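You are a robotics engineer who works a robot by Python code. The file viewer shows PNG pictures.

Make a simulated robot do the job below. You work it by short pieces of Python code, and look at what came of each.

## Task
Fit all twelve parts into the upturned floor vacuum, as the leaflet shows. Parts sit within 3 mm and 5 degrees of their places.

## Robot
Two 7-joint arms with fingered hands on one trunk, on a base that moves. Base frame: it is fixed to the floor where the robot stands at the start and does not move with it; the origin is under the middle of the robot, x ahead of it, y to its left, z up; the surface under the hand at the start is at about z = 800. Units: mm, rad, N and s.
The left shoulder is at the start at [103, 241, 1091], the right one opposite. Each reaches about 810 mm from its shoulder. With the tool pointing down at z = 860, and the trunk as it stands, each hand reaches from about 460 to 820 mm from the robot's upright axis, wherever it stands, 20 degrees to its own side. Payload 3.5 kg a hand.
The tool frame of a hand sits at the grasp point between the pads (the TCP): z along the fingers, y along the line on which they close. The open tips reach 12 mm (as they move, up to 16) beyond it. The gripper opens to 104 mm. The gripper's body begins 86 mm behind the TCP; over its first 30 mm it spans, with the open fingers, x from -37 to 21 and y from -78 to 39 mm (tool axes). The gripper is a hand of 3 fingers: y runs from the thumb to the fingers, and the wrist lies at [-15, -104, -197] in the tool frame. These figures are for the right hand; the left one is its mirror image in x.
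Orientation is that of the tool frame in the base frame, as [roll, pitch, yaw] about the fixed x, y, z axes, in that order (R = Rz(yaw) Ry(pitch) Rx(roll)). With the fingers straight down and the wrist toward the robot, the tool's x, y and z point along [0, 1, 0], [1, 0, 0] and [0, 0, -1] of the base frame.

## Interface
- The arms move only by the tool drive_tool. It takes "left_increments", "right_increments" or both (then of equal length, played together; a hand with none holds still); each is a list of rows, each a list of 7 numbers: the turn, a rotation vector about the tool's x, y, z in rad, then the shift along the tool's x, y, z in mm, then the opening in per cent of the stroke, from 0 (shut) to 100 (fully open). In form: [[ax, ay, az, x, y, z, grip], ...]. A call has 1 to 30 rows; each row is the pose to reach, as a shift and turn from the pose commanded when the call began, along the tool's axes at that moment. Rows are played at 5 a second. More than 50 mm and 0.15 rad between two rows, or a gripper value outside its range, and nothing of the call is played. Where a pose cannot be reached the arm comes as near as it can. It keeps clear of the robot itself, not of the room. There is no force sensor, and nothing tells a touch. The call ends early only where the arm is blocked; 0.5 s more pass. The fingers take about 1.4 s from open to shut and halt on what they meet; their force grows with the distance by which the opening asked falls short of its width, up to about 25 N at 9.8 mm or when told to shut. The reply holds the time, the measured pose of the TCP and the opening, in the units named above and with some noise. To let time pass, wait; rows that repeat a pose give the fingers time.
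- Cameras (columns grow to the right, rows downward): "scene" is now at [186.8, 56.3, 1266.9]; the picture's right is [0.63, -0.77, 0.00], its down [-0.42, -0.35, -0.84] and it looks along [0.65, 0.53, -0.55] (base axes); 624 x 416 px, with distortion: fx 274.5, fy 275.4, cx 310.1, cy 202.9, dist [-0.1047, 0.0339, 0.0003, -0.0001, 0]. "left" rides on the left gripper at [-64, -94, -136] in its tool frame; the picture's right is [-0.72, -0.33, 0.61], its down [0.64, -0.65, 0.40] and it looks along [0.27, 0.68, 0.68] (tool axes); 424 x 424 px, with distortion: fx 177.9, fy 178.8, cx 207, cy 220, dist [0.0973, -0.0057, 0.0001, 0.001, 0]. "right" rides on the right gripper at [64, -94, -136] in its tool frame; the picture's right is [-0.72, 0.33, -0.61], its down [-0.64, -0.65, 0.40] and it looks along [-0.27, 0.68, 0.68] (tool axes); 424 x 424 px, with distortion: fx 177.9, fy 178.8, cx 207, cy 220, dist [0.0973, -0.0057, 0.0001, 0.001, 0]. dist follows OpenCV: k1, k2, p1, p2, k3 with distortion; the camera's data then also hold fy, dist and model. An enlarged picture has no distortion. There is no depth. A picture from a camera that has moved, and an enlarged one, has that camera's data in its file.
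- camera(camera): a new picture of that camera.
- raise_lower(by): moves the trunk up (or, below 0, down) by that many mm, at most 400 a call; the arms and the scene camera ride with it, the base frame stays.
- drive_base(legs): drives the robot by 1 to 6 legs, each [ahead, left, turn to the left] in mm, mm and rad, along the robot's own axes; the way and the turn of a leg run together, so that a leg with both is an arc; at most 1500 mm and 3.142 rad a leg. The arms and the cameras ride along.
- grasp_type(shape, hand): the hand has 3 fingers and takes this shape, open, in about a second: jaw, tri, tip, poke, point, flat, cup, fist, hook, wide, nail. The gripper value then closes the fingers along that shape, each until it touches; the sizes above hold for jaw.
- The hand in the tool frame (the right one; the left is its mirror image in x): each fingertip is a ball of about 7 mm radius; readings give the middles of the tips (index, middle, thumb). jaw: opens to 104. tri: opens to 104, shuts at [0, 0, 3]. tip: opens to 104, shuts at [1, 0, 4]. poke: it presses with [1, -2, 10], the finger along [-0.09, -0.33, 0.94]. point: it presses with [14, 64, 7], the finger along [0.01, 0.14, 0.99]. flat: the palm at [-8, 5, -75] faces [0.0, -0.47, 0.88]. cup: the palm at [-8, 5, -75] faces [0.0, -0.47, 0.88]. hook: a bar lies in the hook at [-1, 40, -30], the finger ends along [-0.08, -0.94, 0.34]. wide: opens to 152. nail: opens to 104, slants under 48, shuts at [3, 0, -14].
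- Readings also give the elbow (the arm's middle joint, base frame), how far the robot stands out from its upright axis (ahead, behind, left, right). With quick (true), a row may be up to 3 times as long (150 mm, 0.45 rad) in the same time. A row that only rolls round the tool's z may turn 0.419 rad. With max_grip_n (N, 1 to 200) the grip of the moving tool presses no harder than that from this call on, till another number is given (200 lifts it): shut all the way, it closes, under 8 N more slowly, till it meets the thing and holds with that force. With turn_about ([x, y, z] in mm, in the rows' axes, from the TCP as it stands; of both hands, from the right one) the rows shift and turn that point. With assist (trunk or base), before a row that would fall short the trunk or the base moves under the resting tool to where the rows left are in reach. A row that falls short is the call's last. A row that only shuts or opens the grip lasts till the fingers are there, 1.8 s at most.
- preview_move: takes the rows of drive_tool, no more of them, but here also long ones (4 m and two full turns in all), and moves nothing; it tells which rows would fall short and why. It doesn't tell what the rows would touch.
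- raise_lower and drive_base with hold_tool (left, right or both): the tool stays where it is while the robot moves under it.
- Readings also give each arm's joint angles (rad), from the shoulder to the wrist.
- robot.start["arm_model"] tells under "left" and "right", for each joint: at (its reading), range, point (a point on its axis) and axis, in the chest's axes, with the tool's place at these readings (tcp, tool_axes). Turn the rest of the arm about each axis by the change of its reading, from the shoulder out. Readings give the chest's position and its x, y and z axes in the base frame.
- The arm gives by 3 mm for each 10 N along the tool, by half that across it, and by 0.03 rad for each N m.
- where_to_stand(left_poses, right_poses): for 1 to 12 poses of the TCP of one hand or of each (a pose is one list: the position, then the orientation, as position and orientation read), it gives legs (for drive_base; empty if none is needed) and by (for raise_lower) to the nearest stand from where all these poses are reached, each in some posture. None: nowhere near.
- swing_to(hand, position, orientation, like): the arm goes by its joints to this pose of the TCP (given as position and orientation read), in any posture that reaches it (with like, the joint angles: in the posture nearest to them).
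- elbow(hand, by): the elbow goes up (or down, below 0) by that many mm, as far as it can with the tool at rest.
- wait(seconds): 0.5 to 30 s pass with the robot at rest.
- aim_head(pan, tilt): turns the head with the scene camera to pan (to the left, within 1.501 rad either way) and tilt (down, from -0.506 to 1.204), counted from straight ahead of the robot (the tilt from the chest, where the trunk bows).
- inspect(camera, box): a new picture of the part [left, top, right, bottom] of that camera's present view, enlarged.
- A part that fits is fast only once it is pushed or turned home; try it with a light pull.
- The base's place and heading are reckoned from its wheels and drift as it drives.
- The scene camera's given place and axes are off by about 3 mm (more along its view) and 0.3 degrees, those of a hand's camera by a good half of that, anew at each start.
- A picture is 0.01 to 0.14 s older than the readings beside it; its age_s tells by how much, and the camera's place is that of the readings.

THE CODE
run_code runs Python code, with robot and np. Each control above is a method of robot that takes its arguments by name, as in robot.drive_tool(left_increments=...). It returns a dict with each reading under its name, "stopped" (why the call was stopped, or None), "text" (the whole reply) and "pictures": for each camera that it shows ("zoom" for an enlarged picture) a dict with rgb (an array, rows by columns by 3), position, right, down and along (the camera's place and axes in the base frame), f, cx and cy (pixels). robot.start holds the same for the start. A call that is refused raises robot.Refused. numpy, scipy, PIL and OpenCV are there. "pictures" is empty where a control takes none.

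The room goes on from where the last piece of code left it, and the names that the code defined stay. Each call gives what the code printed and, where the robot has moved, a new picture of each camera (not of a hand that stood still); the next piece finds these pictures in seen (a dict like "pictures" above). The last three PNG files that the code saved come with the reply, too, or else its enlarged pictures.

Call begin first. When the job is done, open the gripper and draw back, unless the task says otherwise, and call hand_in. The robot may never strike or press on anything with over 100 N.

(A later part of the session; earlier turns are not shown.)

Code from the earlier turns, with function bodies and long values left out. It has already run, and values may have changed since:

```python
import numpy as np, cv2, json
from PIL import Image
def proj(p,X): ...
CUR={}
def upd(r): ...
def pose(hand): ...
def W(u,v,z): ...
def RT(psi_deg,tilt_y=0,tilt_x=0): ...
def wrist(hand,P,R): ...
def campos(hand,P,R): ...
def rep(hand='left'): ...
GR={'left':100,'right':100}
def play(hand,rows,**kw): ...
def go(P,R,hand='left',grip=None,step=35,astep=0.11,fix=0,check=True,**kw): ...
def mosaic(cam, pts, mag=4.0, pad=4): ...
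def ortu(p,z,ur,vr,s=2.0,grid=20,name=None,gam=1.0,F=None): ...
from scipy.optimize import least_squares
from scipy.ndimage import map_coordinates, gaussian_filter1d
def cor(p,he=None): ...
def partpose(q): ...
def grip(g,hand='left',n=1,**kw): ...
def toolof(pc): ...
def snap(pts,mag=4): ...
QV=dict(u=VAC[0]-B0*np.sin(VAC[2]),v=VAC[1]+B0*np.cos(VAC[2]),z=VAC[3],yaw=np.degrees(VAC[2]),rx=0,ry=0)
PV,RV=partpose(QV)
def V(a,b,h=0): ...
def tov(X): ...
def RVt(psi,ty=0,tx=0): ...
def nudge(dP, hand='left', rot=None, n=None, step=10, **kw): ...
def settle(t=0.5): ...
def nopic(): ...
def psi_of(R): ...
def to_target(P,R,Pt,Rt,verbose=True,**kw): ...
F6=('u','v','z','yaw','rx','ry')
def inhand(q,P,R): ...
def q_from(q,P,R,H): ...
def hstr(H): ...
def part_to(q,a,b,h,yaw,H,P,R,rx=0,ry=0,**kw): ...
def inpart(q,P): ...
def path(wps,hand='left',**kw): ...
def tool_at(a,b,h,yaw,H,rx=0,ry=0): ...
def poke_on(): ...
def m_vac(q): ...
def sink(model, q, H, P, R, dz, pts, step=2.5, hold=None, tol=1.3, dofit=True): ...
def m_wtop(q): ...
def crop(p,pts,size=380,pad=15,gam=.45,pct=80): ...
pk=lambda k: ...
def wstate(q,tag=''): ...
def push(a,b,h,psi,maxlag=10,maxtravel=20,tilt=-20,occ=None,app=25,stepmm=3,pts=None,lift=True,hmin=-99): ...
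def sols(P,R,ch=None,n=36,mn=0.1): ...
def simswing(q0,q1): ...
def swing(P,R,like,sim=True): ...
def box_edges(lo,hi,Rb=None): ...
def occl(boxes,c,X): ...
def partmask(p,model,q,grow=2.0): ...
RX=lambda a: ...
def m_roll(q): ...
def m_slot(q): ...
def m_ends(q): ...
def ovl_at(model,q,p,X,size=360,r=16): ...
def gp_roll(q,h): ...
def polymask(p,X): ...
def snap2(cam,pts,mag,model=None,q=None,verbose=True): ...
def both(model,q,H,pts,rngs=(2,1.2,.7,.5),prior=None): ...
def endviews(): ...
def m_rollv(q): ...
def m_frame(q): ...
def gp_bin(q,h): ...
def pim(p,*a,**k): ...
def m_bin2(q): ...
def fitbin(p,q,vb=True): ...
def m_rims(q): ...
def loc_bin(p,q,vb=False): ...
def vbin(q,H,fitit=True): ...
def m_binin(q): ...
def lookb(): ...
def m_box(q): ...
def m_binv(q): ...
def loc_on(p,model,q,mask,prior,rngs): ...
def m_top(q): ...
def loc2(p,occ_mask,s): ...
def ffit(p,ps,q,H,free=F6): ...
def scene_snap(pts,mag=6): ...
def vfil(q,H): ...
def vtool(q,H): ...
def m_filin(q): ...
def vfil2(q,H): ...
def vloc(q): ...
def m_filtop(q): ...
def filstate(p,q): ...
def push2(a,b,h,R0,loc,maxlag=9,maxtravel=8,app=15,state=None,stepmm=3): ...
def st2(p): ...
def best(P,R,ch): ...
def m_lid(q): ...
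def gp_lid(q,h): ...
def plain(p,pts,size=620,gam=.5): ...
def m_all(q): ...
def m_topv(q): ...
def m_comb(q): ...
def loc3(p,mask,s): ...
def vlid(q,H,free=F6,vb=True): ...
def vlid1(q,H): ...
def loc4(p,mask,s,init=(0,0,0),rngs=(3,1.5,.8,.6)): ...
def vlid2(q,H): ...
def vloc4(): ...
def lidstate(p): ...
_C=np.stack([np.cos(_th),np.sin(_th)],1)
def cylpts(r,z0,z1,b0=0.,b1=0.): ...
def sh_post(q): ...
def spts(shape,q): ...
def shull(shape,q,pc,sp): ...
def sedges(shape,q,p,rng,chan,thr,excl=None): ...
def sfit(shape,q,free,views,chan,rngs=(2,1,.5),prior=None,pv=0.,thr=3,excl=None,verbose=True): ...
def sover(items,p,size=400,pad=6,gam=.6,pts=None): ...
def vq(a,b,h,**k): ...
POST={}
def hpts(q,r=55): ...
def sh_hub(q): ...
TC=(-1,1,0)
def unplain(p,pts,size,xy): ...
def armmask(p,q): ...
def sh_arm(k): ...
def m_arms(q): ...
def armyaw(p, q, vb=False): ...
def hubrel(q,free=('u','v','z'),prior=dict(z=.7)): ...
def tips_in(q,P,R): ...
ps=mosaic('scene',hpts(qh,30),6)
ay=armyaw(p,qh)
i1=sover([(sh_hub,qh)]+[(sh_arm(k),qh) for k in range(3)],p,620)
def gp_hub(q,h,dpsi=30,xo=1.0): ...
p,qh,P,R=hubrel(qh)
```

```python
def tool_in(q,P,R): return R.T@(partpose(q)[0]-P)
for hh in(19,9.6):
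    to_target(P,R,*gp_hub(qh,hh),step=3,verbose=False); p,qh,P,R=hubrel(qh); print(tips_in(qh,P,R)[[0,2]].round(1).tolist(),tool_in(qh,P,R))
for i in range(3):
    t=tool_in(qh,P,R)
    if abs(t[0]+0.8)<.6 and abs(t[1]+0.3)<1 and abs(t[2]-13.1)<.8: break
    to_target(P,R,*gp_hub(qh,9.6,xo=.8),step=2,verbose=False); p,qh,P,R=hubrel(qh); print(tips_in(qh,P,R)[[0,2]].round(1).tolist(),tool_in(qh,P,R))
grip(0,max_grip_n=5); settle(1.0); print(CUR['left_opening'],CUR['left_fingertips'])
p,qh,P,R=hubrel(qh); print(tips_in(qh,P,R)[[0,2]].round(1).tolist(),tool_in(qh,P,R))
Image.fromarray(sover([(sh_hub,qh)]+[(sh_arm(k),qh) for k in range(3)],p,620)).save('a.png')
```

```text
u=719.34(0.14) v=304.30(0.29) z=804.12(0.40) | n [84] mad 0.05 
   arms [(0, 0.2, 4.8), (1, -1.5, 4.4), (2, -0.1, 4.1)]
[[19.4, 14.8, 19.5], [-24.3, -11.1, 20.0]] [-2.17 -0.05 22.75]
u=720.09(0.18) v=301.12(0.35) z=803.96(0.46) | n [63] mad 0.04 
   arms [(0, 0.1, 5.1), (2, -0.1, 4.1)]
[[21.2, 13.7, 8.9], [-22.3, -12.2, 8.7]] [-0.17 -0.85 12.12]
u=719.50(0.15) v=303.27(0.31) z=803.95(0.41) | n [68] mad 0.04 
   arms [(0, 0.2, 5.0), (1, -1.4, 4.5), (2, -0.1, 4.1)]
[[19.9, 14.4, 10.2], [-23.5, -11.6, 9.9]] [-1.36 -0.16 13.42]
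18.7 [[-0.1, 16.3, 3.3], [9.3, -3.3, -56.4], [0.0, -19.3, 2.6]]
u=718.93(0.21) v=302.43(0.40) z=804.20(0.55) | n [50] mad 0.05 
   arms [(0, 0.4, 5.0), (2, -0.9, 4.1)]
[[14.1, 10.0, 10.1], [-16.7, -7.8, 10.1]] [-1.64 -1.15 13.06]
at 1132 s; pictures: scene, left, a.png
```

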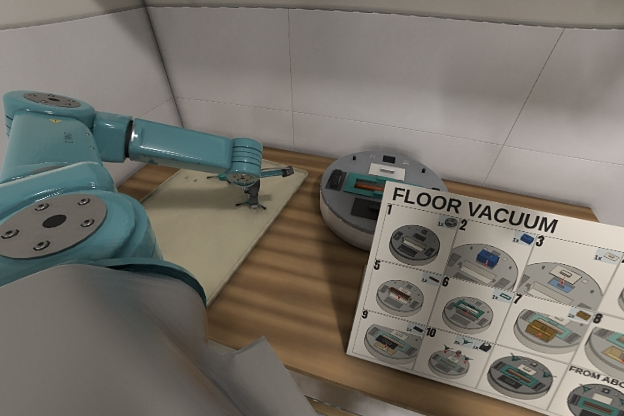

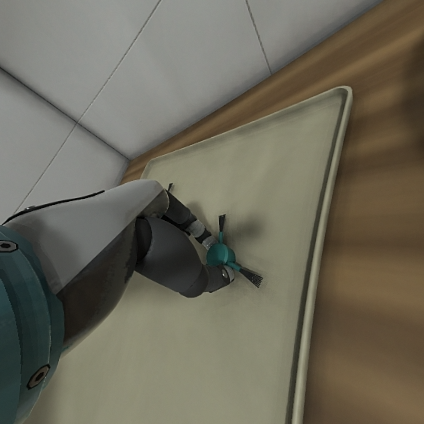

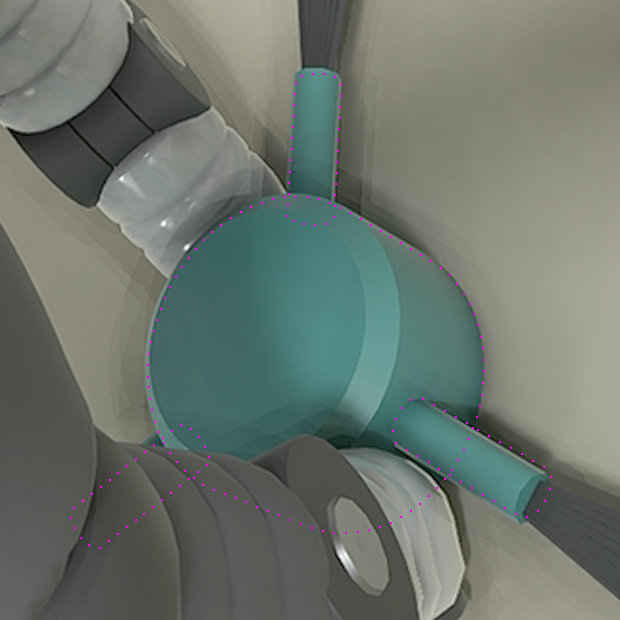

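```python
def brushfit(q,views,prior,vb=True,rngs=(2.5,1.2,.6,.4)):
    # hub outline and the three stems, all six degrees of freedom
    q=dict(q); q0=dict(q); free=list(F6); shapes=[sh_hub]+[sh_arm(k) for k in range(3)]
    def hubmask(p,q):
        m=p['mask'].astype(np.uint8).copy(); X=spts(sh_hub,dict(q,D=q['D']+2.5)); cv2.fillConvexPoly(m,cv2.convexHull(proj(p['pc'],X).astype(np.int32)),1)
        P,R=partpose(q)
        for k in range(3):
            t=k*2*np.pi/3; X=P+R@np.array([27*np.cos(t),27*np.sin(t),q['az']]); uv=proj(p['pc'],X)[0]; cv2.circle(m,(int(uv[0]),int(uv[1])),int(3.6*p['pc']['f']/((X-p['pc']['position'])@p['pc']['along'])),1,-1)
        return m>0
    for rng in rngs:
        ob=[]
        for p in views:
            hm=hubmask(p,q); am=armmask(p,q)
            for i,s in enumerate(shapes): ob.append((p,i)+sedges(s,q,p,rng if i==0 else min(rng,1.6),TC,2.5,(lambda p,q:am) if i==0 else (lambda p,q:hm)))
        loc=[s(q) for s in shapes]
        def res(x):
            qq=dict(q); qq.update(zip(free,x)); P,R=partpose(qq); out=[np.zeros(0)]
            for p,i,pts,ns,pxmm in ob:
                if len(pts): out.append(((pts*ns).sum(1)-(ns@proj(p['pc'],loc[i]@R.T+P).T).max(1))/pxmm)
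            out=np.concatenate(out); res.r=out; sc=max(rng/4,.1); out=np.sign(out)*sc*np.sqrt(np.log1p((out/sc)**2))/0.3
            return np.r_[out,[(qq[k]-q0[k])/prior.get(k,30) for k in free]]
        s=least_squares(res,[q[k] for k in free],max_nfev=20); res(s.x); q.update(zip(free,map(float,s.x)))
    sd=np.sqrt(np.diag(np.linalg.pinv(s.jac.T@s.jac))); brushfit.n=[len(o[2]) for o in ob]; brushfit.mad=np.median(np.abs(res.r))
    if vb: print(' '.join('%s=%.2f(%.2f)'%(k,q[k],x) for k,x in zip(free,sd)),brushfit.n,'mad %.2f'%brushfit.mad)
    return q
BR=lambda q:[(sh_hub,q)]+[(sh_arm(k),q) for k in range(3)]
Hh=inhand(qh,P,R); print(hstr(Hh))
nudge([0,0,10],step=2.5)
for i in range(2):
    settle(); q0=q_from(qh,*pose('left'),Hh); p=snap(hpts(q0,30),6); p['pc']=cor(p); P,R=toolof(p['pc'])
    qh=brushfit(q_from(qh,P,R,Hh),[p],dict(u=1,v=1,z=.7,yaw=4,rx=5,ry=5)); Hh=inhand(qh,P,R); print(hstr(Hh),CUR['left_opening'],CUR['left_fingertips'])
    if i==0: upd(robot.wait(seconds=3))
Image.fromarray(sover(BR(qh),p,620)).save('a.png')
```

```text
[-1.64 -1.15 13.06] [179.45  -1.01 120.25]
u=720.16(0.28) v=300.85(0.50) z=815.86(0.51) yaw=10.05(0.61) rx=-0.28(1.74) ry=-1.38(1.18) [50, 23, 0, 12] mad 0.06
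[-1.91 -1.27 12.61] [179.28   0.34 120.98] 18.7 [[-0.1, 16.3, 3.3], [9.3, -3.3, -56.4], [0.0, -19.3, 2.6]]
u=720.53(0.26) v=300.61(0.48) z=815.97(0.52) yaw=11.47(0.42) rx=-0.16(1.58) ry=-1.24(0.88) [50, 23, 0, 12] mad 0.06
[-2.28 -1.06 12.4 ] [179.43   0.2  119.54] 20.3 [[-0.1, 16.3, 3.3], [9.4, -1.4, -56.7], [-1.5, -19.6, 3.1]]
at 1137 s; pictures: scene, left, a.png
```

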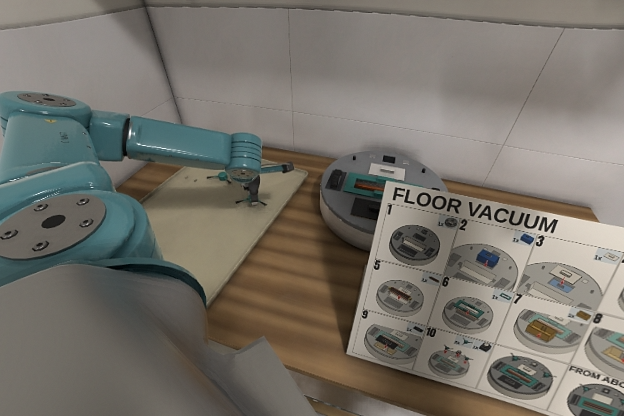

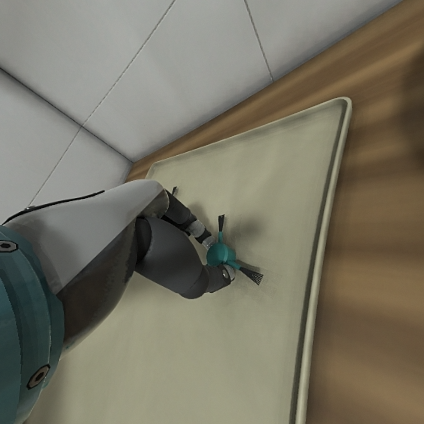

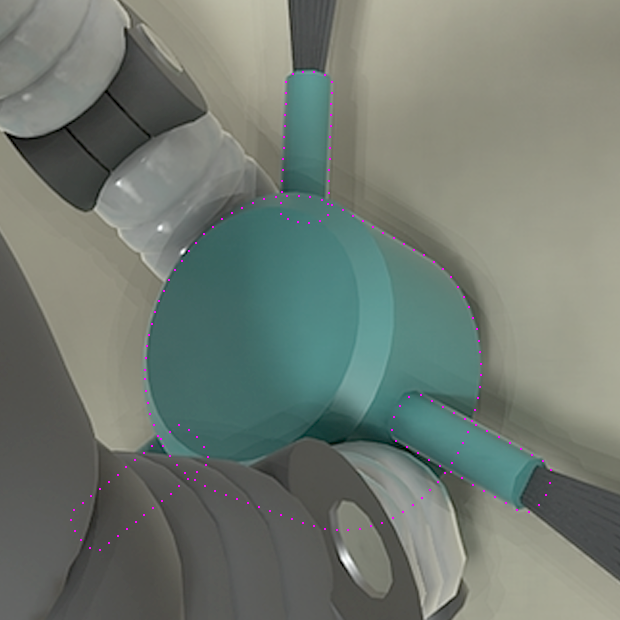

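```python
def hubheld(q,H):
    settle(); q0=q_from(q,*pose('left'),H); p=snap(hpts(q0,30),6); p['pc']=cor(p); P,R=toolof(p['pc'])
    q=brushfit(q_from(q,P,R,H),[p],dict(u=1,v=1,z=.7,yaw=4,rx=5,ry=5),vb=False); H=inhand(q,P,R); print(CUR['t'],hstr(H),CUR['left_opening'],CUR['left_fingertips']); return p,q,H
for i in range(3):
    upd(robot.wait(seconds=2.5)); p,qh,Hh=hubheld(qh,Hh)
nopic()
```

```text
1139.9 [-2.22 -1.14 12.38] [179.67   0.34 119.64] 19.9 [[-0.1, 16.3, 3.3], [9.4, -1.4, -56.7], [-1.5, -19.6, 3.1]]
1143.0 [-2.13 -1.2  12.46] [-179.82    1.06  120.17] 18.7 [[-0.1, 16.3, 3.3], [9.4, -1.4, -56.7], [-1.5, -19.6, 3.1]]
1146.0 [-2.12 -1.19 12.48] [-179.83    1.11  120.21] 18.7 [[-0.1, 16.3, 3.3], [9.4, -1.4, -56.7], [-1.5, -19.6, 3.1]]
at 1146 s; pictures: scene, n.png
```

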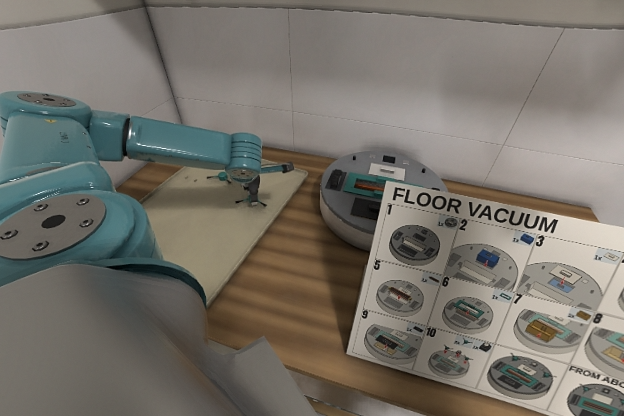

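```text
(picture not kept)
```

```python
PL=(85.0,93.4); PRR=(85.0,-93.4)
P0,R0=pose('left'); Pt,Rt=tool_at(*PL,21,-60,Hh); print(psi_of(Rt))
path([(P0+[0,0,40],R0,10),(W(770,280,915),RT(10,0,-1),16),(W(850,200,930),RT(-20,0,-1),18),(Pt+[0,0,15],Rt,18),(Pt,Rt,6)]); rep()
def PH(pp): return np.array([V(np.clip(pp[0]+a,-60,140),np.clip(pp[1]+b,-140,140),0) for a in(-120,55) for b in(-130,40)]+[V(pp[0]+a,pp[1]+b,35) for a in(-25,25) for b in(-25,25)])
def PSP(pp): return np.array([V(a,np.clip(pp[1]+b,-140,140),h) for a,h in((-60,0),(130,20)) for b in(-90,90)])
def brushmask(p,q,grow=1.5):
    m=p['hmask'].astype(np.uint8).copy(); pc=p['pc']; P,R=partpose(q)
    cv2.fillConvexPoly(m,cv2.convexHull(proj(pc,P+cylpts(q['D']/2+grow,-grow,q['H']+grow)@R.T).astype(np.int32)),1)
    for k in range(3):
        t=k*2*np.pi/3
        for r in np.linspace(13,48,16):
            X=P+R@np.array([r*np.cos(t),r*np.sin(t),q['az']]); uv=proj(pc,X)[0]; cv2.circle(m,(int(uv[0]),int(uv[1])),int((3.5+grow)*pc['f']/((X-pc['position'])@pc['along'])),1,-1)
    return m>0
def armbody(p):
    P,R=pose('left'); pc=p['pc']; m=p['hmask'].astype(np.uint8); w=wrist('left',P,R); E=np.array(CUR['left_elbow'])
    for A,B,r in[(w,E,50),(w,P-R[:,2]*100,45),(campos('left',P,R),campos('left',P,R)+[0,0,1],22)]:
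        for s in np.linspace(0,1,14):
            X=A+(B-A)*s; uv=proj(pc,X)[0]
            if uv[0]>-5000: cv2.circle(m,(int(uv[0]),int(uv[1])),int(r*pc['f']/((X-pc['position'])@pc['along'])),1,-1)
    return m>0
def vbr(q,H,pp,vb=True,scene=True):
    settle(); p=snap(PH(pp),5); p['pc']=cor(p); q0=q_from(q,*toolof(p['pc']),H); a=loc4(p,brushmask(p,q0),1.5,(.3,.2,.6)); P,R=toolof(p['pc']); q0=q_from(q,P,R,H)
    ps=scene_snap(PSP(pp)); hm=ps['hmask']; ps['hmask']=armbody(ps); m=brushmask(ps,q0,5); ps['hmask']=hm; b=loc4(ps,m,3,vbr.init,rngs=(4,2,1,.6)); vbr.init=tuple(b[0])
    q2=brushfit(q0,[p,ps] if scene else [p],dict(u=1,v=1,z=1,yaw=3,rx=3,ry=3),vb=False); H2=inhand(q2,P,R)
    if vb: print('   loc',a,b,brushfit.n,'mad %.2f'%brushfit.mad)
    print('brush',tov(partpose(q2)[0]),'yaw %.1f rx %.1f ry %.1f'%(q2['yaw']-QV['yaw'],q2['rx'],q2['ry']),'| tcp',tov(P),'H',hstr(H2),CUR['left_opening']); return p,ps,q2,H2,P,R
vbr.init=(3.5,4,-2.5)
p,ps,qh,Hh,P,R=vbr(qh,Hh,PL)
it=BR(qh)+[(sh_post,POST['L'])]; Image.fromarray(np.hstack([sover(it,p,620),sover(it,ps,620)])).save('a.png')
```

```text
-29.312673680411386
left uvz [906.33  73.78 903.7 ] psi -29.4 zaxis [-0.016, 0.014, -1.0] open 18.7 elbow [ 587.  280. 1137.] q [1.745, 1.045, -1.7, 1.103, 1.522, -0.831, 0.176] leaf {'wrist': 292, 'cam': 230, 'hand': 292, 'forearm': 262} stop None
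   loc (array([ 1.8, -0.4,  0.1]), 455, np.float64(0.08)) (array([ 4.8,  5. , -3.9]), 552, np.float64(0.16)) [49, 24, 0, 12, 30, 18, 0, 0] mad 0.06
brush [85.07 93.11 19.65] yaw -60.4 rx 1.1 ry -0.3 | tcp [87.29 94.26 31.79] H [-2.17 -1.15 12.15] [-178.65    1.26  120.49] 18.7
at 1152 s; pictures: scene, left, a.png
```

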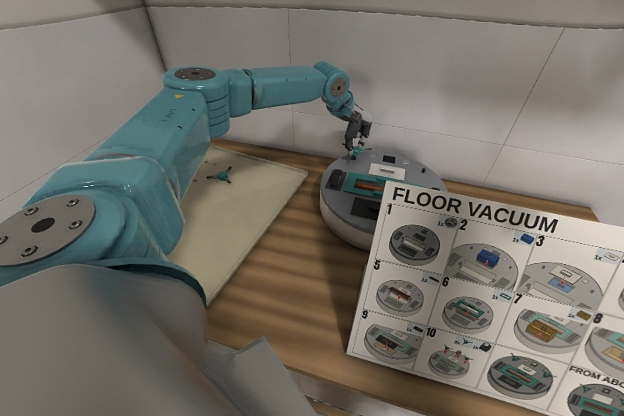

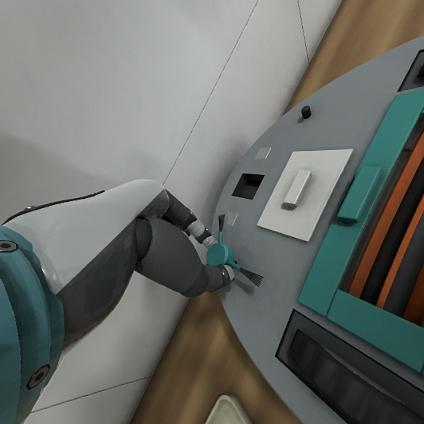

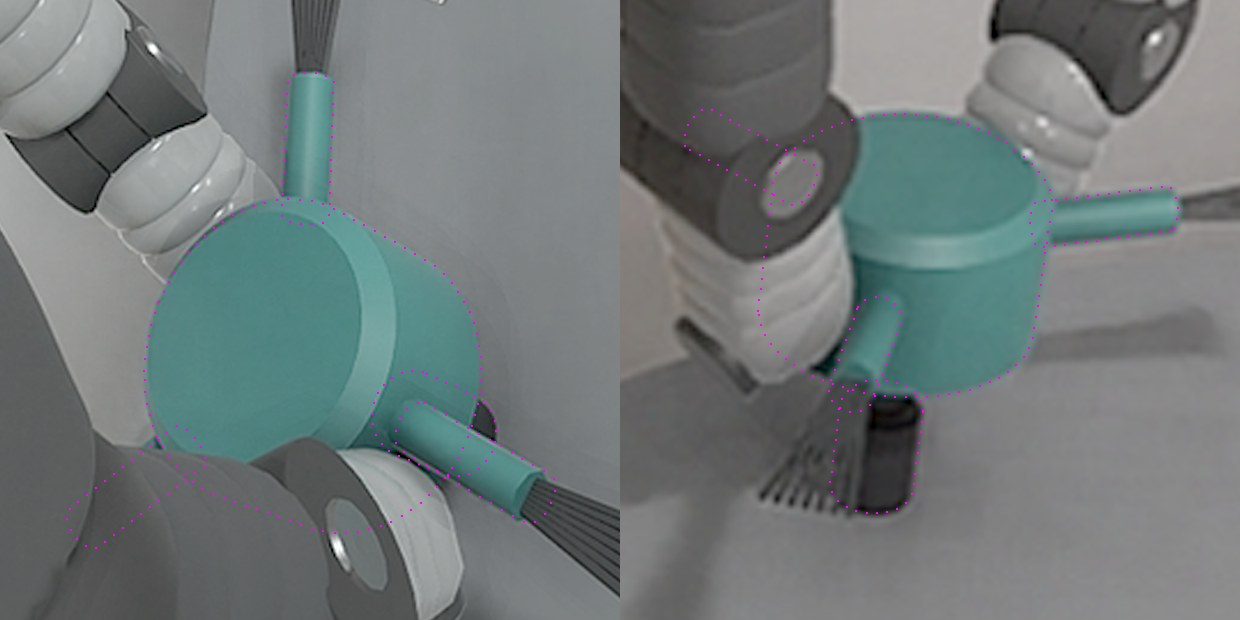

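```python
for i in range(5):
    part_to(qh,*PL,12.6,-60,Hh,P,R,step=3,verbose=False); p,ps,qh,Hh,P,R=vbr(qh,Hh,PL); e=tov(partpose(qh)[0])-[*PL,12.6]
    if np.hypot(e[0],e[1])<.35: break
it=BR(qh)+[(sh_post,POST['L'])]; Image.fromarray(np.hstack([sover(it,p,620),sover(it,ps,620)])).save('a.png')
```

```text
loc (array([ 0.8,  0.5, -0.6]), 453, np.float64(0.09)) (array([ 4.8,  5. , -3.9]), 549, np.float64(0.15)) [50, 23, 0, 12, 33, 19, 0, 0] mad 0.06
brush [84.86 92.98 13.29] yaw -60.4 rx 0.4 ry -0.1 | tcp [87.2  94.19 25.42] H [-2.13 -1.08 12.19] [-178.44    1.29  120.53] 18.7
   loc (array([-0.4, -0.1, -0. ]), 454, np.float64(0.09)) (array([ 4.9,  5. , -3.9]), 553, np.float64(0.16)) [50, 23, 0, 12, 31, 18, 0, 0] mad 0.06
brush [84.35 93.85 12.15] yaw -59.9 rx 0.1 ry 0.0 | tcp [86.72 95.09 24.33] H [-2.08 -1.04 12.26] [-178.23    1.3   120.55] 18.7
   loc (array([ 0.8, -0.9,  0.6]), 461, np.float64(0.08)) (array([ 4.9,  5. , -3.9]), 551, np.float64(0.16)) [50, 23, 0, 11, 32, 18, 0, 0] mad 0.05
brush [85.25 94.09 13.19] yaw -59.9 rx 0.1 ry -0.0 | tcp [87.63 95.34 25.34] H [-2.09 -1.04 12.23] [-178.22    1.31  120.56] 18.7
   loc (array([-0.4, -0.2,  0.2]), 454, np.float64(0.09)) (array([ 4.9,  5. , -3.9]), 553, np.float64(0.15)) [50, 24, 0, 11, 31, 19, 0, 0] mad 0.07
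brush [85.2  94.08 12.12] yaw -59.9 rx 0.1 ry 0.0 | tcp [87.61 95.31 24.28] H [-2.09 -1.07 12.23] [-178.22    1.32  120.57] 18.7
   loc (array([ 0.3,  0.2, -0.6]), 425, np.float64(0.06)) (array([ 4.9,  5. , -4. ]), 549, np.float64(0.15)) [50, 23, 0, 12, 32, 18, 0, 0] mad 0.06
brush [84.75 92.3  12.18] yaw -60.0 rx -0.5 ry 0.1 | tcp [87.29 93.58 24.29] H [-2.09 -1.07 12.22] [-178.22    1.32  120.57] 18.7
at 1158 s; pictures: scene, left, a.png
```

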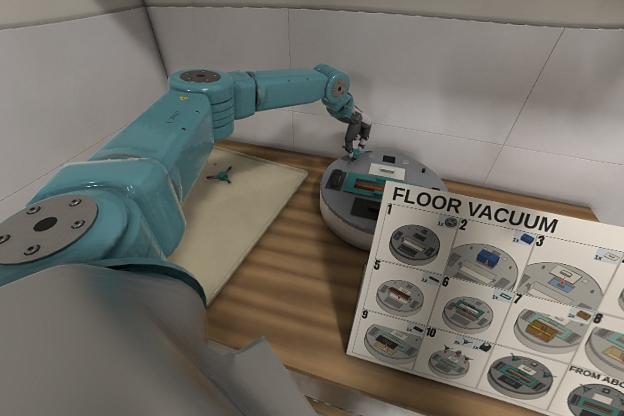

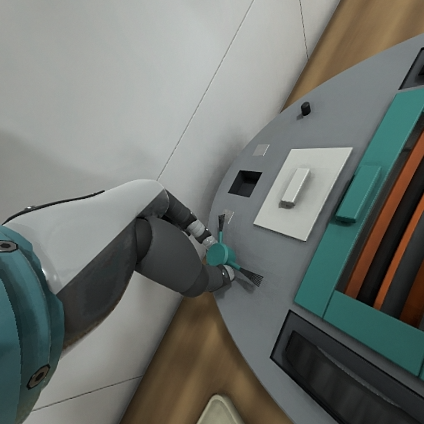

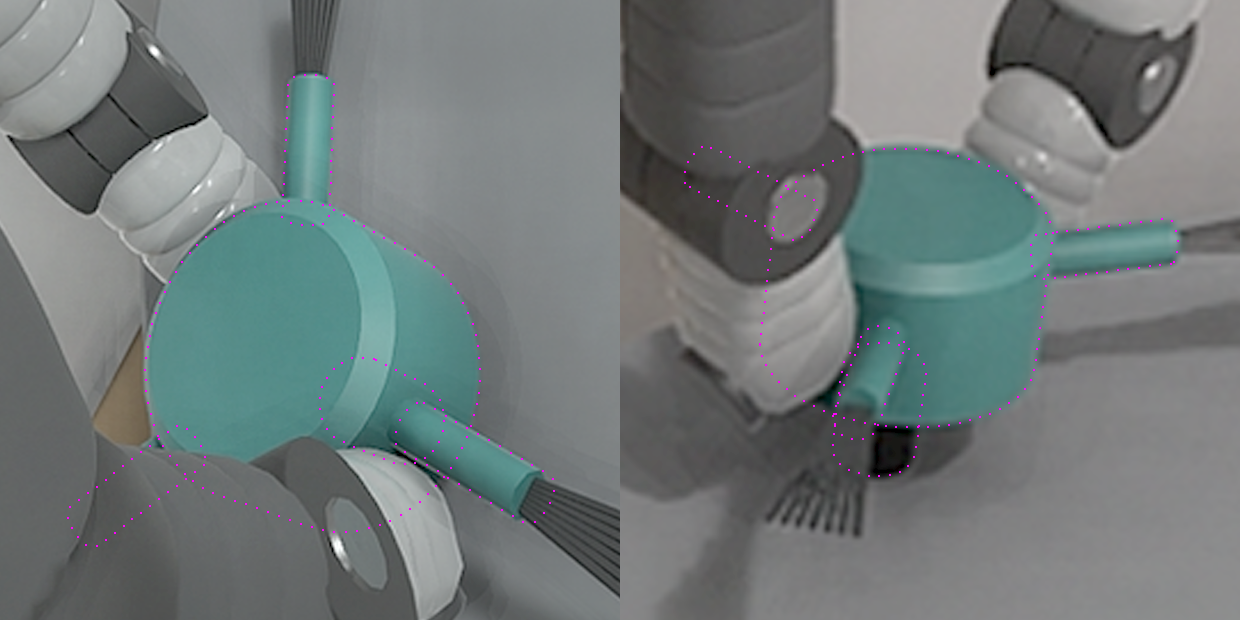

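```python
def rowsv(lst,**kw):
    R0=pose('left')[1]; return play('left',[[0,0,0]+list(map(float,R0.T@(RV@np.array(x,float))))+[GR['left']] for x in lst],**kw)
rowsv([(0.2,0.8,-0.3),(0.2,0.8,-1.5),(0.2,0.8,-2.8),(0.2,0.8,-4)])
p,ps,qh,Hh,P,R=vbr(qh,Hh,PL)
it=BR(qh)+[(sh_post,POST['L'])]; Image.fromarray(np.hstack([sover(it,p,620),sover(it,ps,620)])).save('a.png')
```

```text
loc (array([ 1.2,  0.5, -1.6]), 444, np.float64(0.07)) (array([ 4.8,  5. , -3.9]), 544, np.float64(0.16)) [50, 23, 0, 12, 33, 17, 0, 0] mad 0.08
brush [85.31 93.49  7.31] yaw -60.0 rx -0.5 ry 0.1 | tcp [87.85 94.76 19.43] H [-2.09 -1.1  12.23] [-178.22    1.31  120.57] 18.7
at 1159 s; pictures: scene, left, a.png
```

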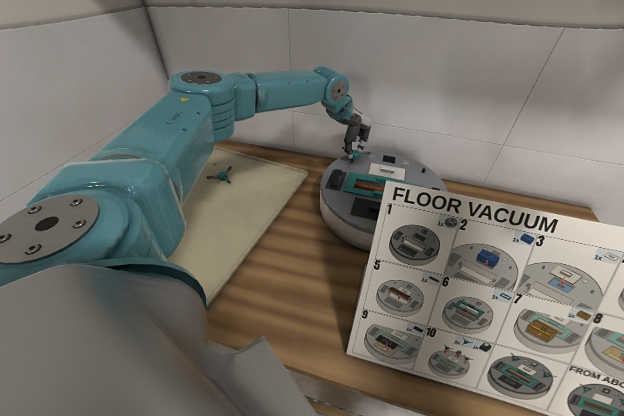

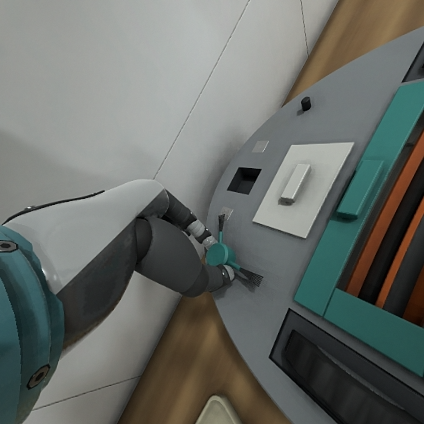

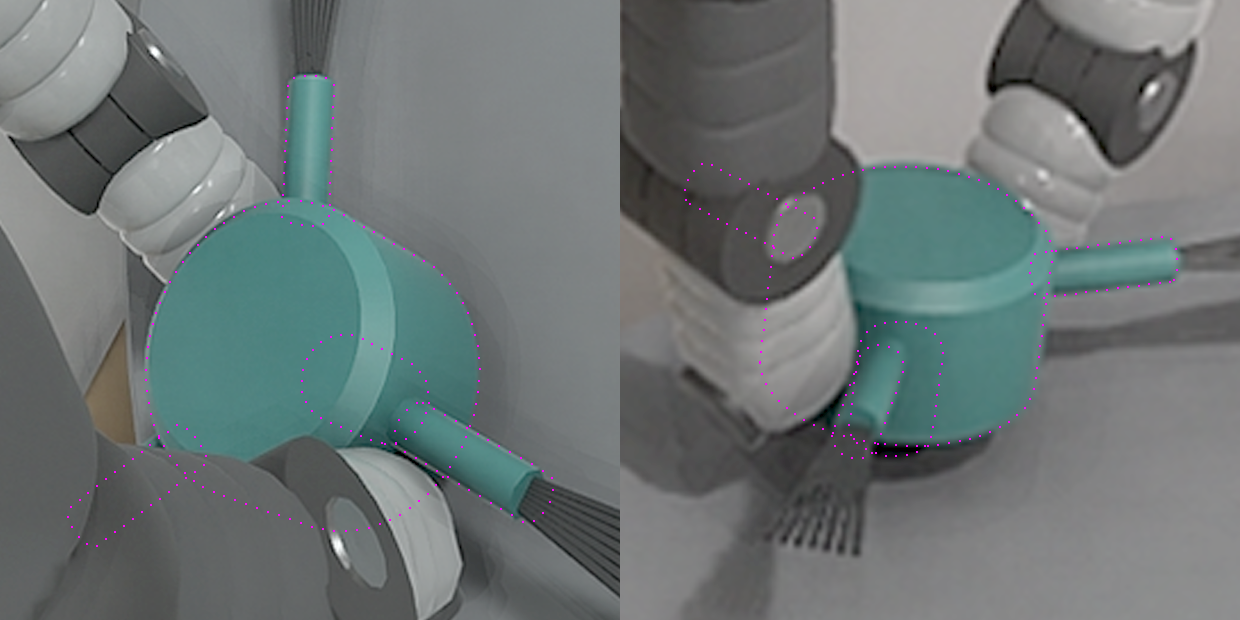

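```python
for i in range(4):
    h=tov(partpose(qh)[0])[2]; dz=min(2.5,h-0.6)
    if dz<0.5: break
    e=(np.array(PL)-tov(partpose(qh)[0])[:2])*.5; z0=P[2]
    nudge(RV@np.r_[e,-dz],step=1.3); p,ps,qh,Hh,P,R=vbr(qh,Hh,PL,vb=False); print('  dz %.1f hand sank %.1f hub sank %.1f'%(dz,z0-P[2],h-tov(partpose(qh)[0])[2]))
    if h-tov(partpose(qh)[0])[2]<dz-1.6: break
it=BR(qh)+[(sh_post,POST['L'])]; Image.fromarray(np.hstack([sover(it,p,620),sover(it,ps,620)])).save('a.png')
```

```text
brush [85.17 93.09  5.22] yaw -58.8 rx 2.2 ry 1.9 | tcp [87.3  94.02 17.44] H [-1.62 -0.91 12.3 ] [-175.77   -0.38  119.37] 18.8
  dz 2.5 hand sank 2.0 hub sank 2.1
brush [84.96 93.09  3.57] yaw -58.8 rx 0.4 ry 1.9 | tcp [87.35 94.32 15.4 ] H [-2.01 -1.   11.92] [-177.44   -0.44  119.4 ] 19.4
  dz 2.5 hand sank 2.0 hub sank 1.7
brush [84.85 93.15  1.02] yaw -58.8 rx -0.3 ry 2.0 | tcp [87.31 94.42 12.87] H [-2.09 -1.05 11.94] [-178.25   -0.6   119.39] 19.4
  dz 2.5 hand sank 2.5 hub sank 2.5
at 1163 s; pictures: scene, left, a.png
```

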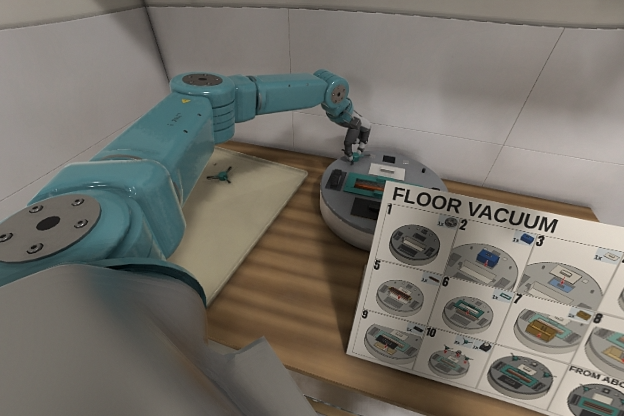

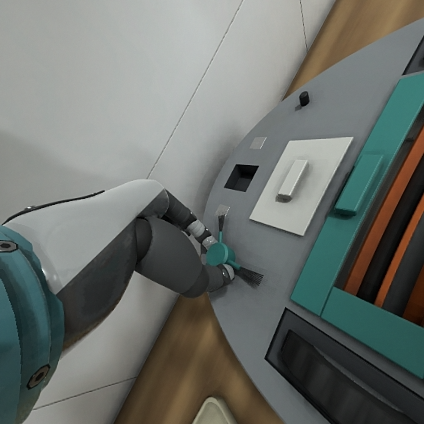

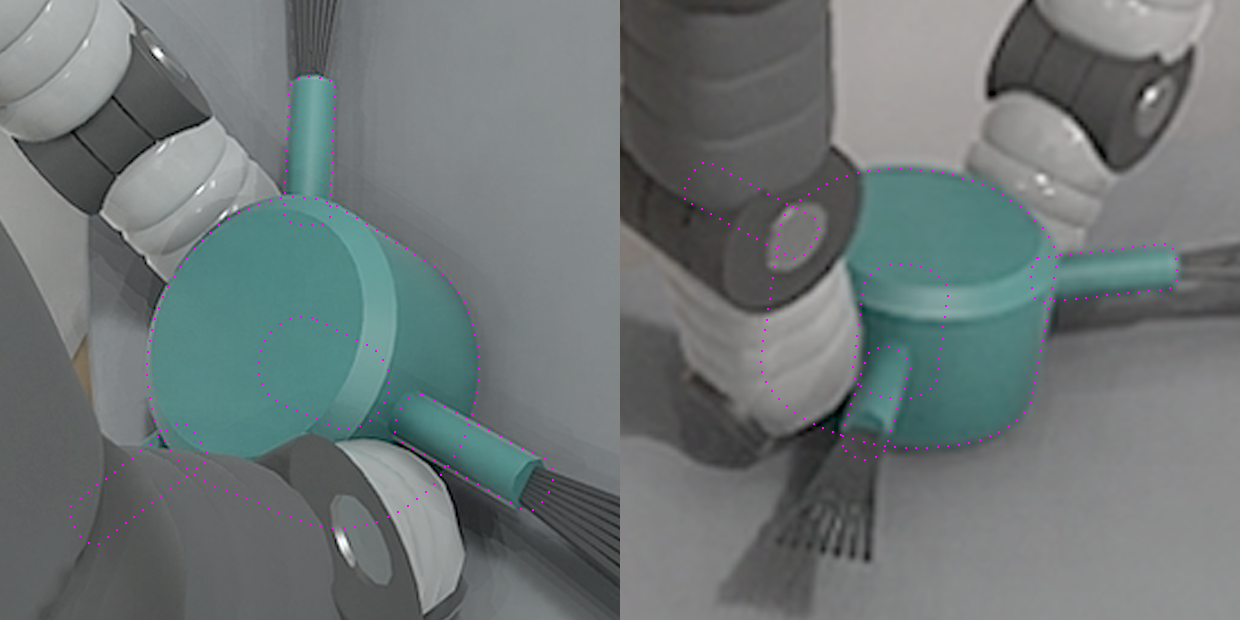

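```python
grip(30,max_grip_n=200); grip(35); nudge([0,0,30],step=5); go(V(55,93,75),RVt(-30,0,-22)); poke_on()
qbl=dict(qh,**vq(*PL,0.3)); qbl['yaw']=qh['yaw']
def vlocb(q,pp):
    settle(); p=snap(PH(pp),5); p['pc']=cor(p); a=loc4(p,brushmask(p,q),1.5,(.3,.2,.3)); P,R=toolof(p['pc']); return p,P,R,a[1]
def brstate(p,q,pp,ret=False):
    ps=scene_snap(PSP(pp)); hm=ps['hmask']; ps['hmask']=armbody(ps); m=brushmask(ps,q,5); ps['hmask']=hm; loc4(ps,m,3,vbr.init,rngs=(4,2,1,.6)); brstate.ps=ps
    q2=brushfit(q,[p,ps],dict(u=.7,v=.7,z=1.5,yaw=5,rx=2,ry=2),vb=False); brstate.q=q2
    return 'brush %s yaw %.1f rx %.1f ry %.1f %s'%(tov(partpose(q2)[0]),q2['yaw']-QV['yaw'],q2['rx'],q2['ry'],brushfit.n)
p,P,R,n=vlocb(qbl,PL); print(brstate(p,qbl,PL))
p=push2(*PL,14.5,RVt(-30,0,-22),lambda:vlocb(qbl,PL),maxlag=8.5,state=lambda p:brstate(p,qbl,PL))
go(V(55,93,75),RVt(-30,0,-22)); p,P,R,n=vlocb(qbl,PL); print(brstate(p,qbl,PL)); qbl=brstate.q
Image.fromarray(np.hstack([sover(BR(qbl),p,620),sover(BR(qbl),brstate.ps,620)])).save('a.png')
```

```text
brush [85.31 93.3  -0.17] yaw -60.4 rx 0.9 ry -0.5 [117, 20, 26, 4, 74, 19, 12, 0]
over 3 sink -0.10 lag 3.10 tip [84.01 93.99 21.63] n 450 brush [85.59 93.46  0.15] yaw -58.9 rx 0.0 ry -0.0 [75, 15, 0, 0, 53, 19, 0, 0]
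over 6 sink 0.05 lag 5.95 tip [84.02 93.9  21.5 ] n 454 brush [85.61 93.45  0.2 ] yaw -59.3 rx 0.1 ry -0.1 [73, 15, 0, 0, 55, 18, 0, 0]
over 9 sink 0.09 lag 8.91 tip [83.33 93.4  21.72] n 453 brush [85.61 93.44  0.15] yaw -59.0 rx 0.1 ry -0.0 [74, 15, 0, 0, 55, 18, 0, 0]
brush [85.42 93.51  0.57] yaw -60.3 rx 1.0 ry -0.5 [117, 21, 25, 2, 76, 19, 13, 0]
at 1181 s; pictures: scene, left, a.png
```

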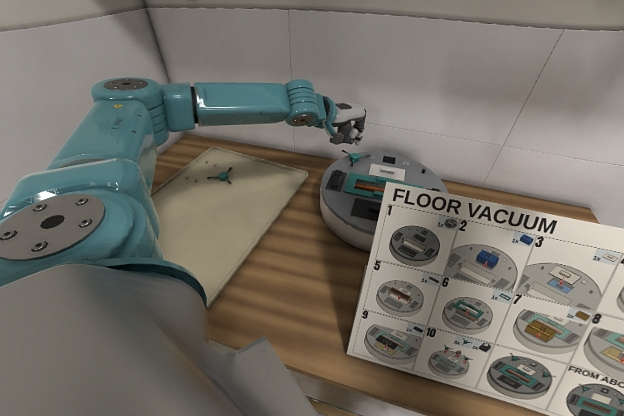

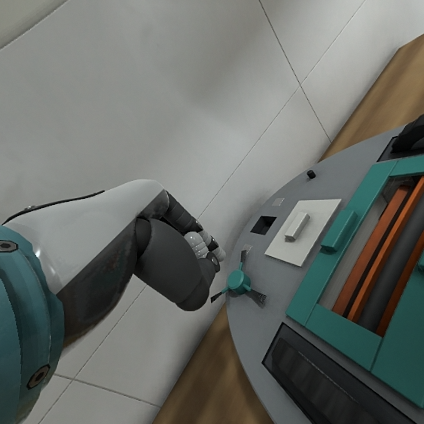

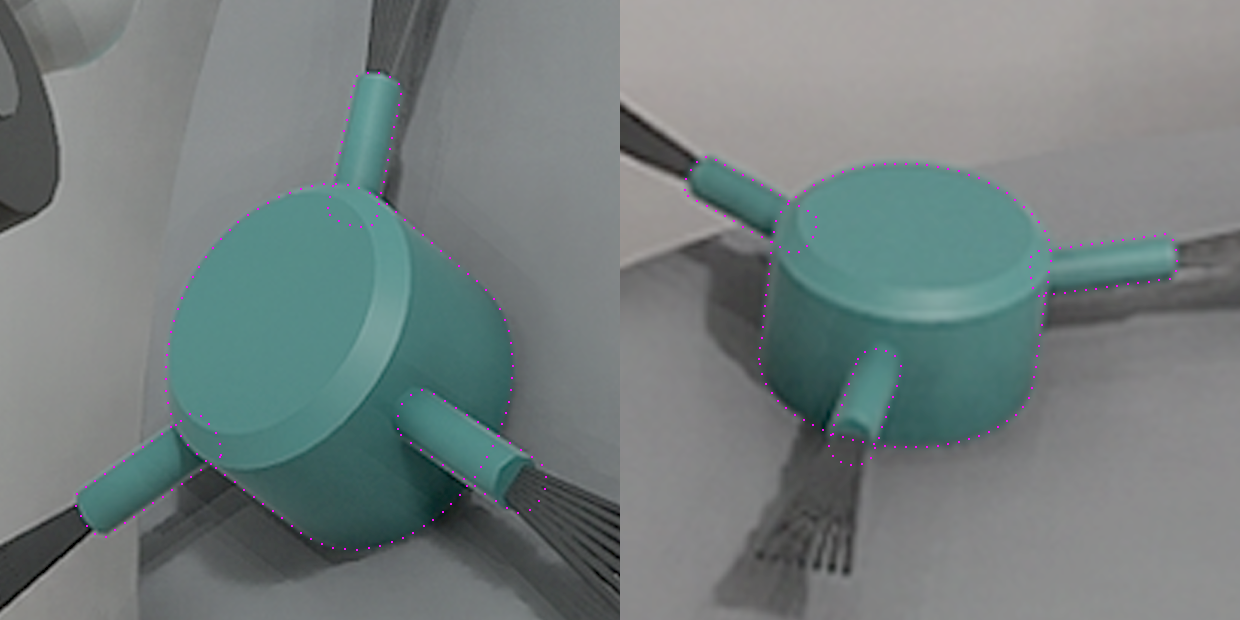

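```python
def pulltest_brush(q,pp):
    upd(robot.grasp_type(shape='tip',hand='left')); GR['left']=100; grip(35,max_grip_n=200)
    q=dict(q,rx=0,ry=0); Pt,Rt=gp_hub(q,10.2); go(Pt+[0,0,25],Rt); p,P,R,n=vlocb(q,pp); to_target(P,R,Pt+[0,0,8],Rt,step=5,verbose=False)
    p,P,R,n=vlocb(q,pp); to_target(P,R,Pt,Rt,step=3,verbose=False)
    grip(0,max_grip_n=3); settle(1.0); pa,P,R,n=vlocb(q,pp); print(tov(P),brstate(pa,q,pp),CUR['left_opening'])
    nudge([0,0,4],step=1.3); p,P,R,n=vlocb(q,pp); print(tov(P),brstate(p,q,pp),CUR['left_opening'])
    Image.fromarray(np.hstack([sover(BR(q),pa,420),sover(BR(q),p,420),sover(BR(q),brstate.ps,420)])).save('a.png')
    grip(35,max_grip_n=200); nudge([0,0,35],step=6)
pulltest_brush(qbl,PL)
```

```text
[86.67 95.24 14.55] brush [85.15 93.59  0.59] yaw -60.3 rx -0.3 ry -0.1 [50, 23, 0, 12, 35, 20, 0, 0] 22.4
[86.26 95.27 17.69] brush [85.14 93.61  0.64] yaw -60.3 rx -0.3 ry 0.0 [50, 24, 0, 13, 37, 19, 0, 0] 21.9
at 1196 s; pictures: scene, left, a.png
```

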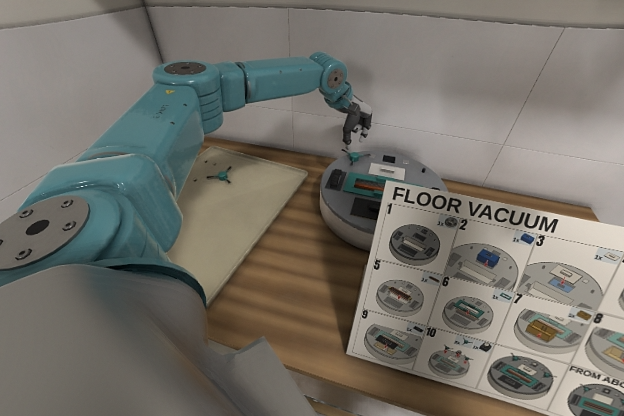

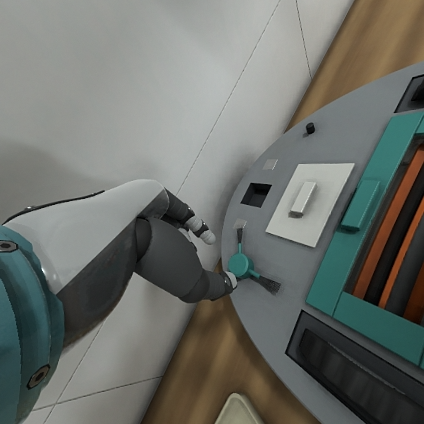

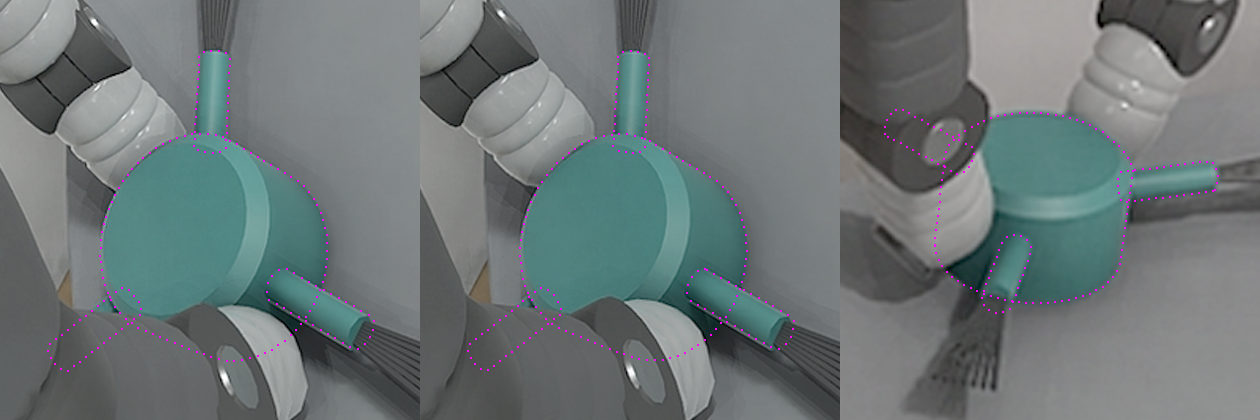

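```python
go(V(60,120,90),RVt(-25)); go(W(800,400,930),RT(-5)); 
qh=dict(qh,u=790,v=441,z=804.3,rx=0,ry=0)
go(W(800,465,865),RT(0)); rep(); settle(); p=snap(hpts(qh),6); p['pc']=cor(p)
g=p['rgb'].astype(np.float32); te=((g[...,1]-g[...,0])>18)
im=ortu(dict(p['pc'],rgb=p['rgb']),813,(735,845),(386,496),s=6,grid=10,gam=.8); Image.fromarray(im).save('a.png')
```

```text
left uvz [800.49 464.   868.2 ] psi -0.1 zaxis [-0.003, -0.001, -1.0] open 34.8 elbow [ 424.  447. 1124.] q [1.868, 1.855, -1.885, 1.262, 1.607, -0.721, -0.005] leaf {'wrist': 507, 'cam': 437, 'hand': 507, 'forearm': 478} stop None
at 1201 s; pictures: scene, left, a.png
```

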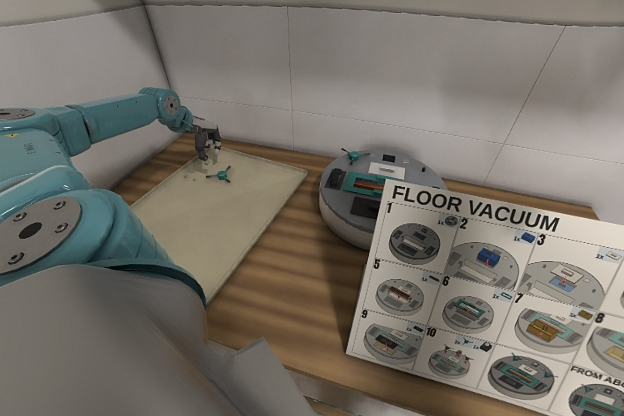

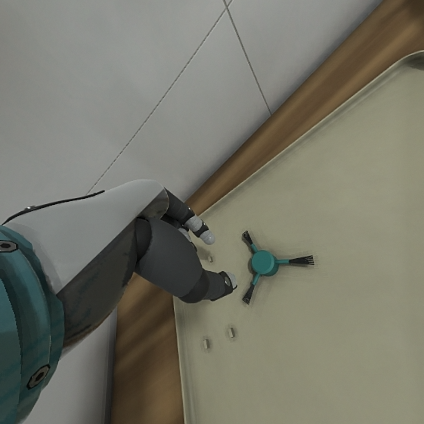

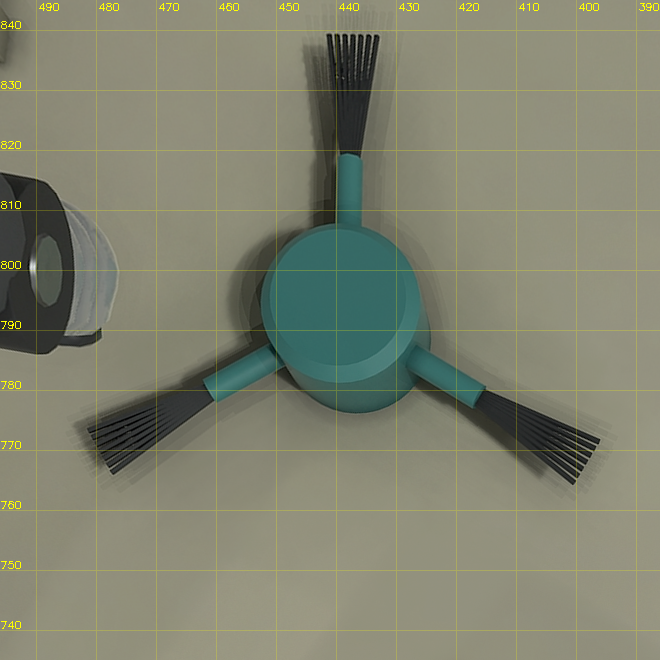

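```python
qh.update(u=792.3,v=438,yaw=-0.8)
p,qh,P,R=hubrel(qh); qh['yaw']+=np.mean([a[1] for a in armyaw(p,qh)])
go(*gp_hub(qh,35)); rep(); p,qh,P,R=hubrel(qh)
for hh in(19,9.6):
    to_target(P,R,*gp_hub(qh,hh),step=3,verbose=False); p,qh,P,R=hubrel(qh); print(tips_in(qh,P,R)[[0,2]].round(1).tolist(),tool_in(qh,P,R))
for i in range(4):
    t=tool_in(qh,P,R)
    if abs(t[0]+0.8)<.6 and abs(t[1]+0.3)<1 and abs(t[2]-13.3)<.8: break
    to_target(P,R,*gp_hub(qh,9.8,xo=.8),step=2,verbose=False); p,qh,P,R=hubrel(qh); print(tips_in(qh,P,R)[[0,2]].round(1).tolist(),tool_in(qh,P,R))
grip(0,max_grip_n=5); settle(1.0); print(CUR['left_opening'],CUR['left_fingertips'])
p,qh,P,R=hubrel(qh); Hh=inhand(qh,P,R); print(hstr(Hh))
nudge([0,0,10],step=2.5); p,qh,Hh=hubheld(qh,Hh); upd(robot.wait(seconds=3)); p,qh,Hh=hubheld(qh,Hh)
Image.fromarray(sover(BR(qh),p,620)).save('a.png')
```

```text
u=792.05(0.16) v=438.20(0.08) z=804.88(0.35) | n [118] mad 0.03 
   arms [(0, -0.6, 4.2), (1, -0.7, 4.5), (2, -0.3, 4.3)]
left uvz [790.41 440.51 842.7 ] psi 28.5 zaxis [0.016, 0.004, -1.0] open 34.8 elbow [ 426.  447. 1130.] q [1.758, 1.838, -1.902, 1.529, 0.967, -0.834, 1.11] leaf {'wrist': 432, 'cam': 395, 'hand': 432, 'forearm': 430} stop None
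u=791.24(0.15) v=439.39(0.22) z=805.18(0.40) | n [89] mad 0.03 
   arms [(0, 0.9, 4.7), (2, 0.0, 4.1)]
u=792.08(0.21) v=439.33(0.29) z=804.69(0.43) | n [79] mad 0.03 
   arms [(0, 0.5, 4.7), (2, 0.3, 4.0)]
[[22.8, 13.4, 17.1], [-23.1, -12.4, 18.5]] [-0.86 -0.51 22.17]
u=791.02(0.21) v=439.44(0.29) z=804.80(0.43) | n [67] mad 0.03 
   arms [(0, 0.7, 4.9), (2, 0.5, 4.0)]
[[22.4, 12.9, 7.9], [-23.2, -13.3, 9.3]] [-0.24  0.25 12.99]
22.5 [[-1.1, 17.0, 3.8], [8.3, -4.3, -56.0], [0.2, -19.0, 2.8]]
u=790.77(0.27) v=439.33(0.36) z=805.23(0.53) | n [52] mad 0.04 
   arms [(0, 0.2, 4.9), (2, -0.1, 4.0)]
[-0.22 -0.02 12.55] [179.7   -0.86 120.41]
1211.7 [-0.28  0.02 12.36] [-179.47    0.63  120.57] 22.5 [[-1.1, 17.0, 3.8], [8.5, -2.8, -57.5], [0.2, -19.0, 2.8]]
1215.2 [-0.3  -0.01 12.3 ] [-179.44    0.55  120.57] 22.5 [[-1.1, 17.0, 3.8], [8.5, -2.8, -57.5], [0.2, -19.0, 2.8]]
at 1215 s; pictures: scene, left, a.png
```

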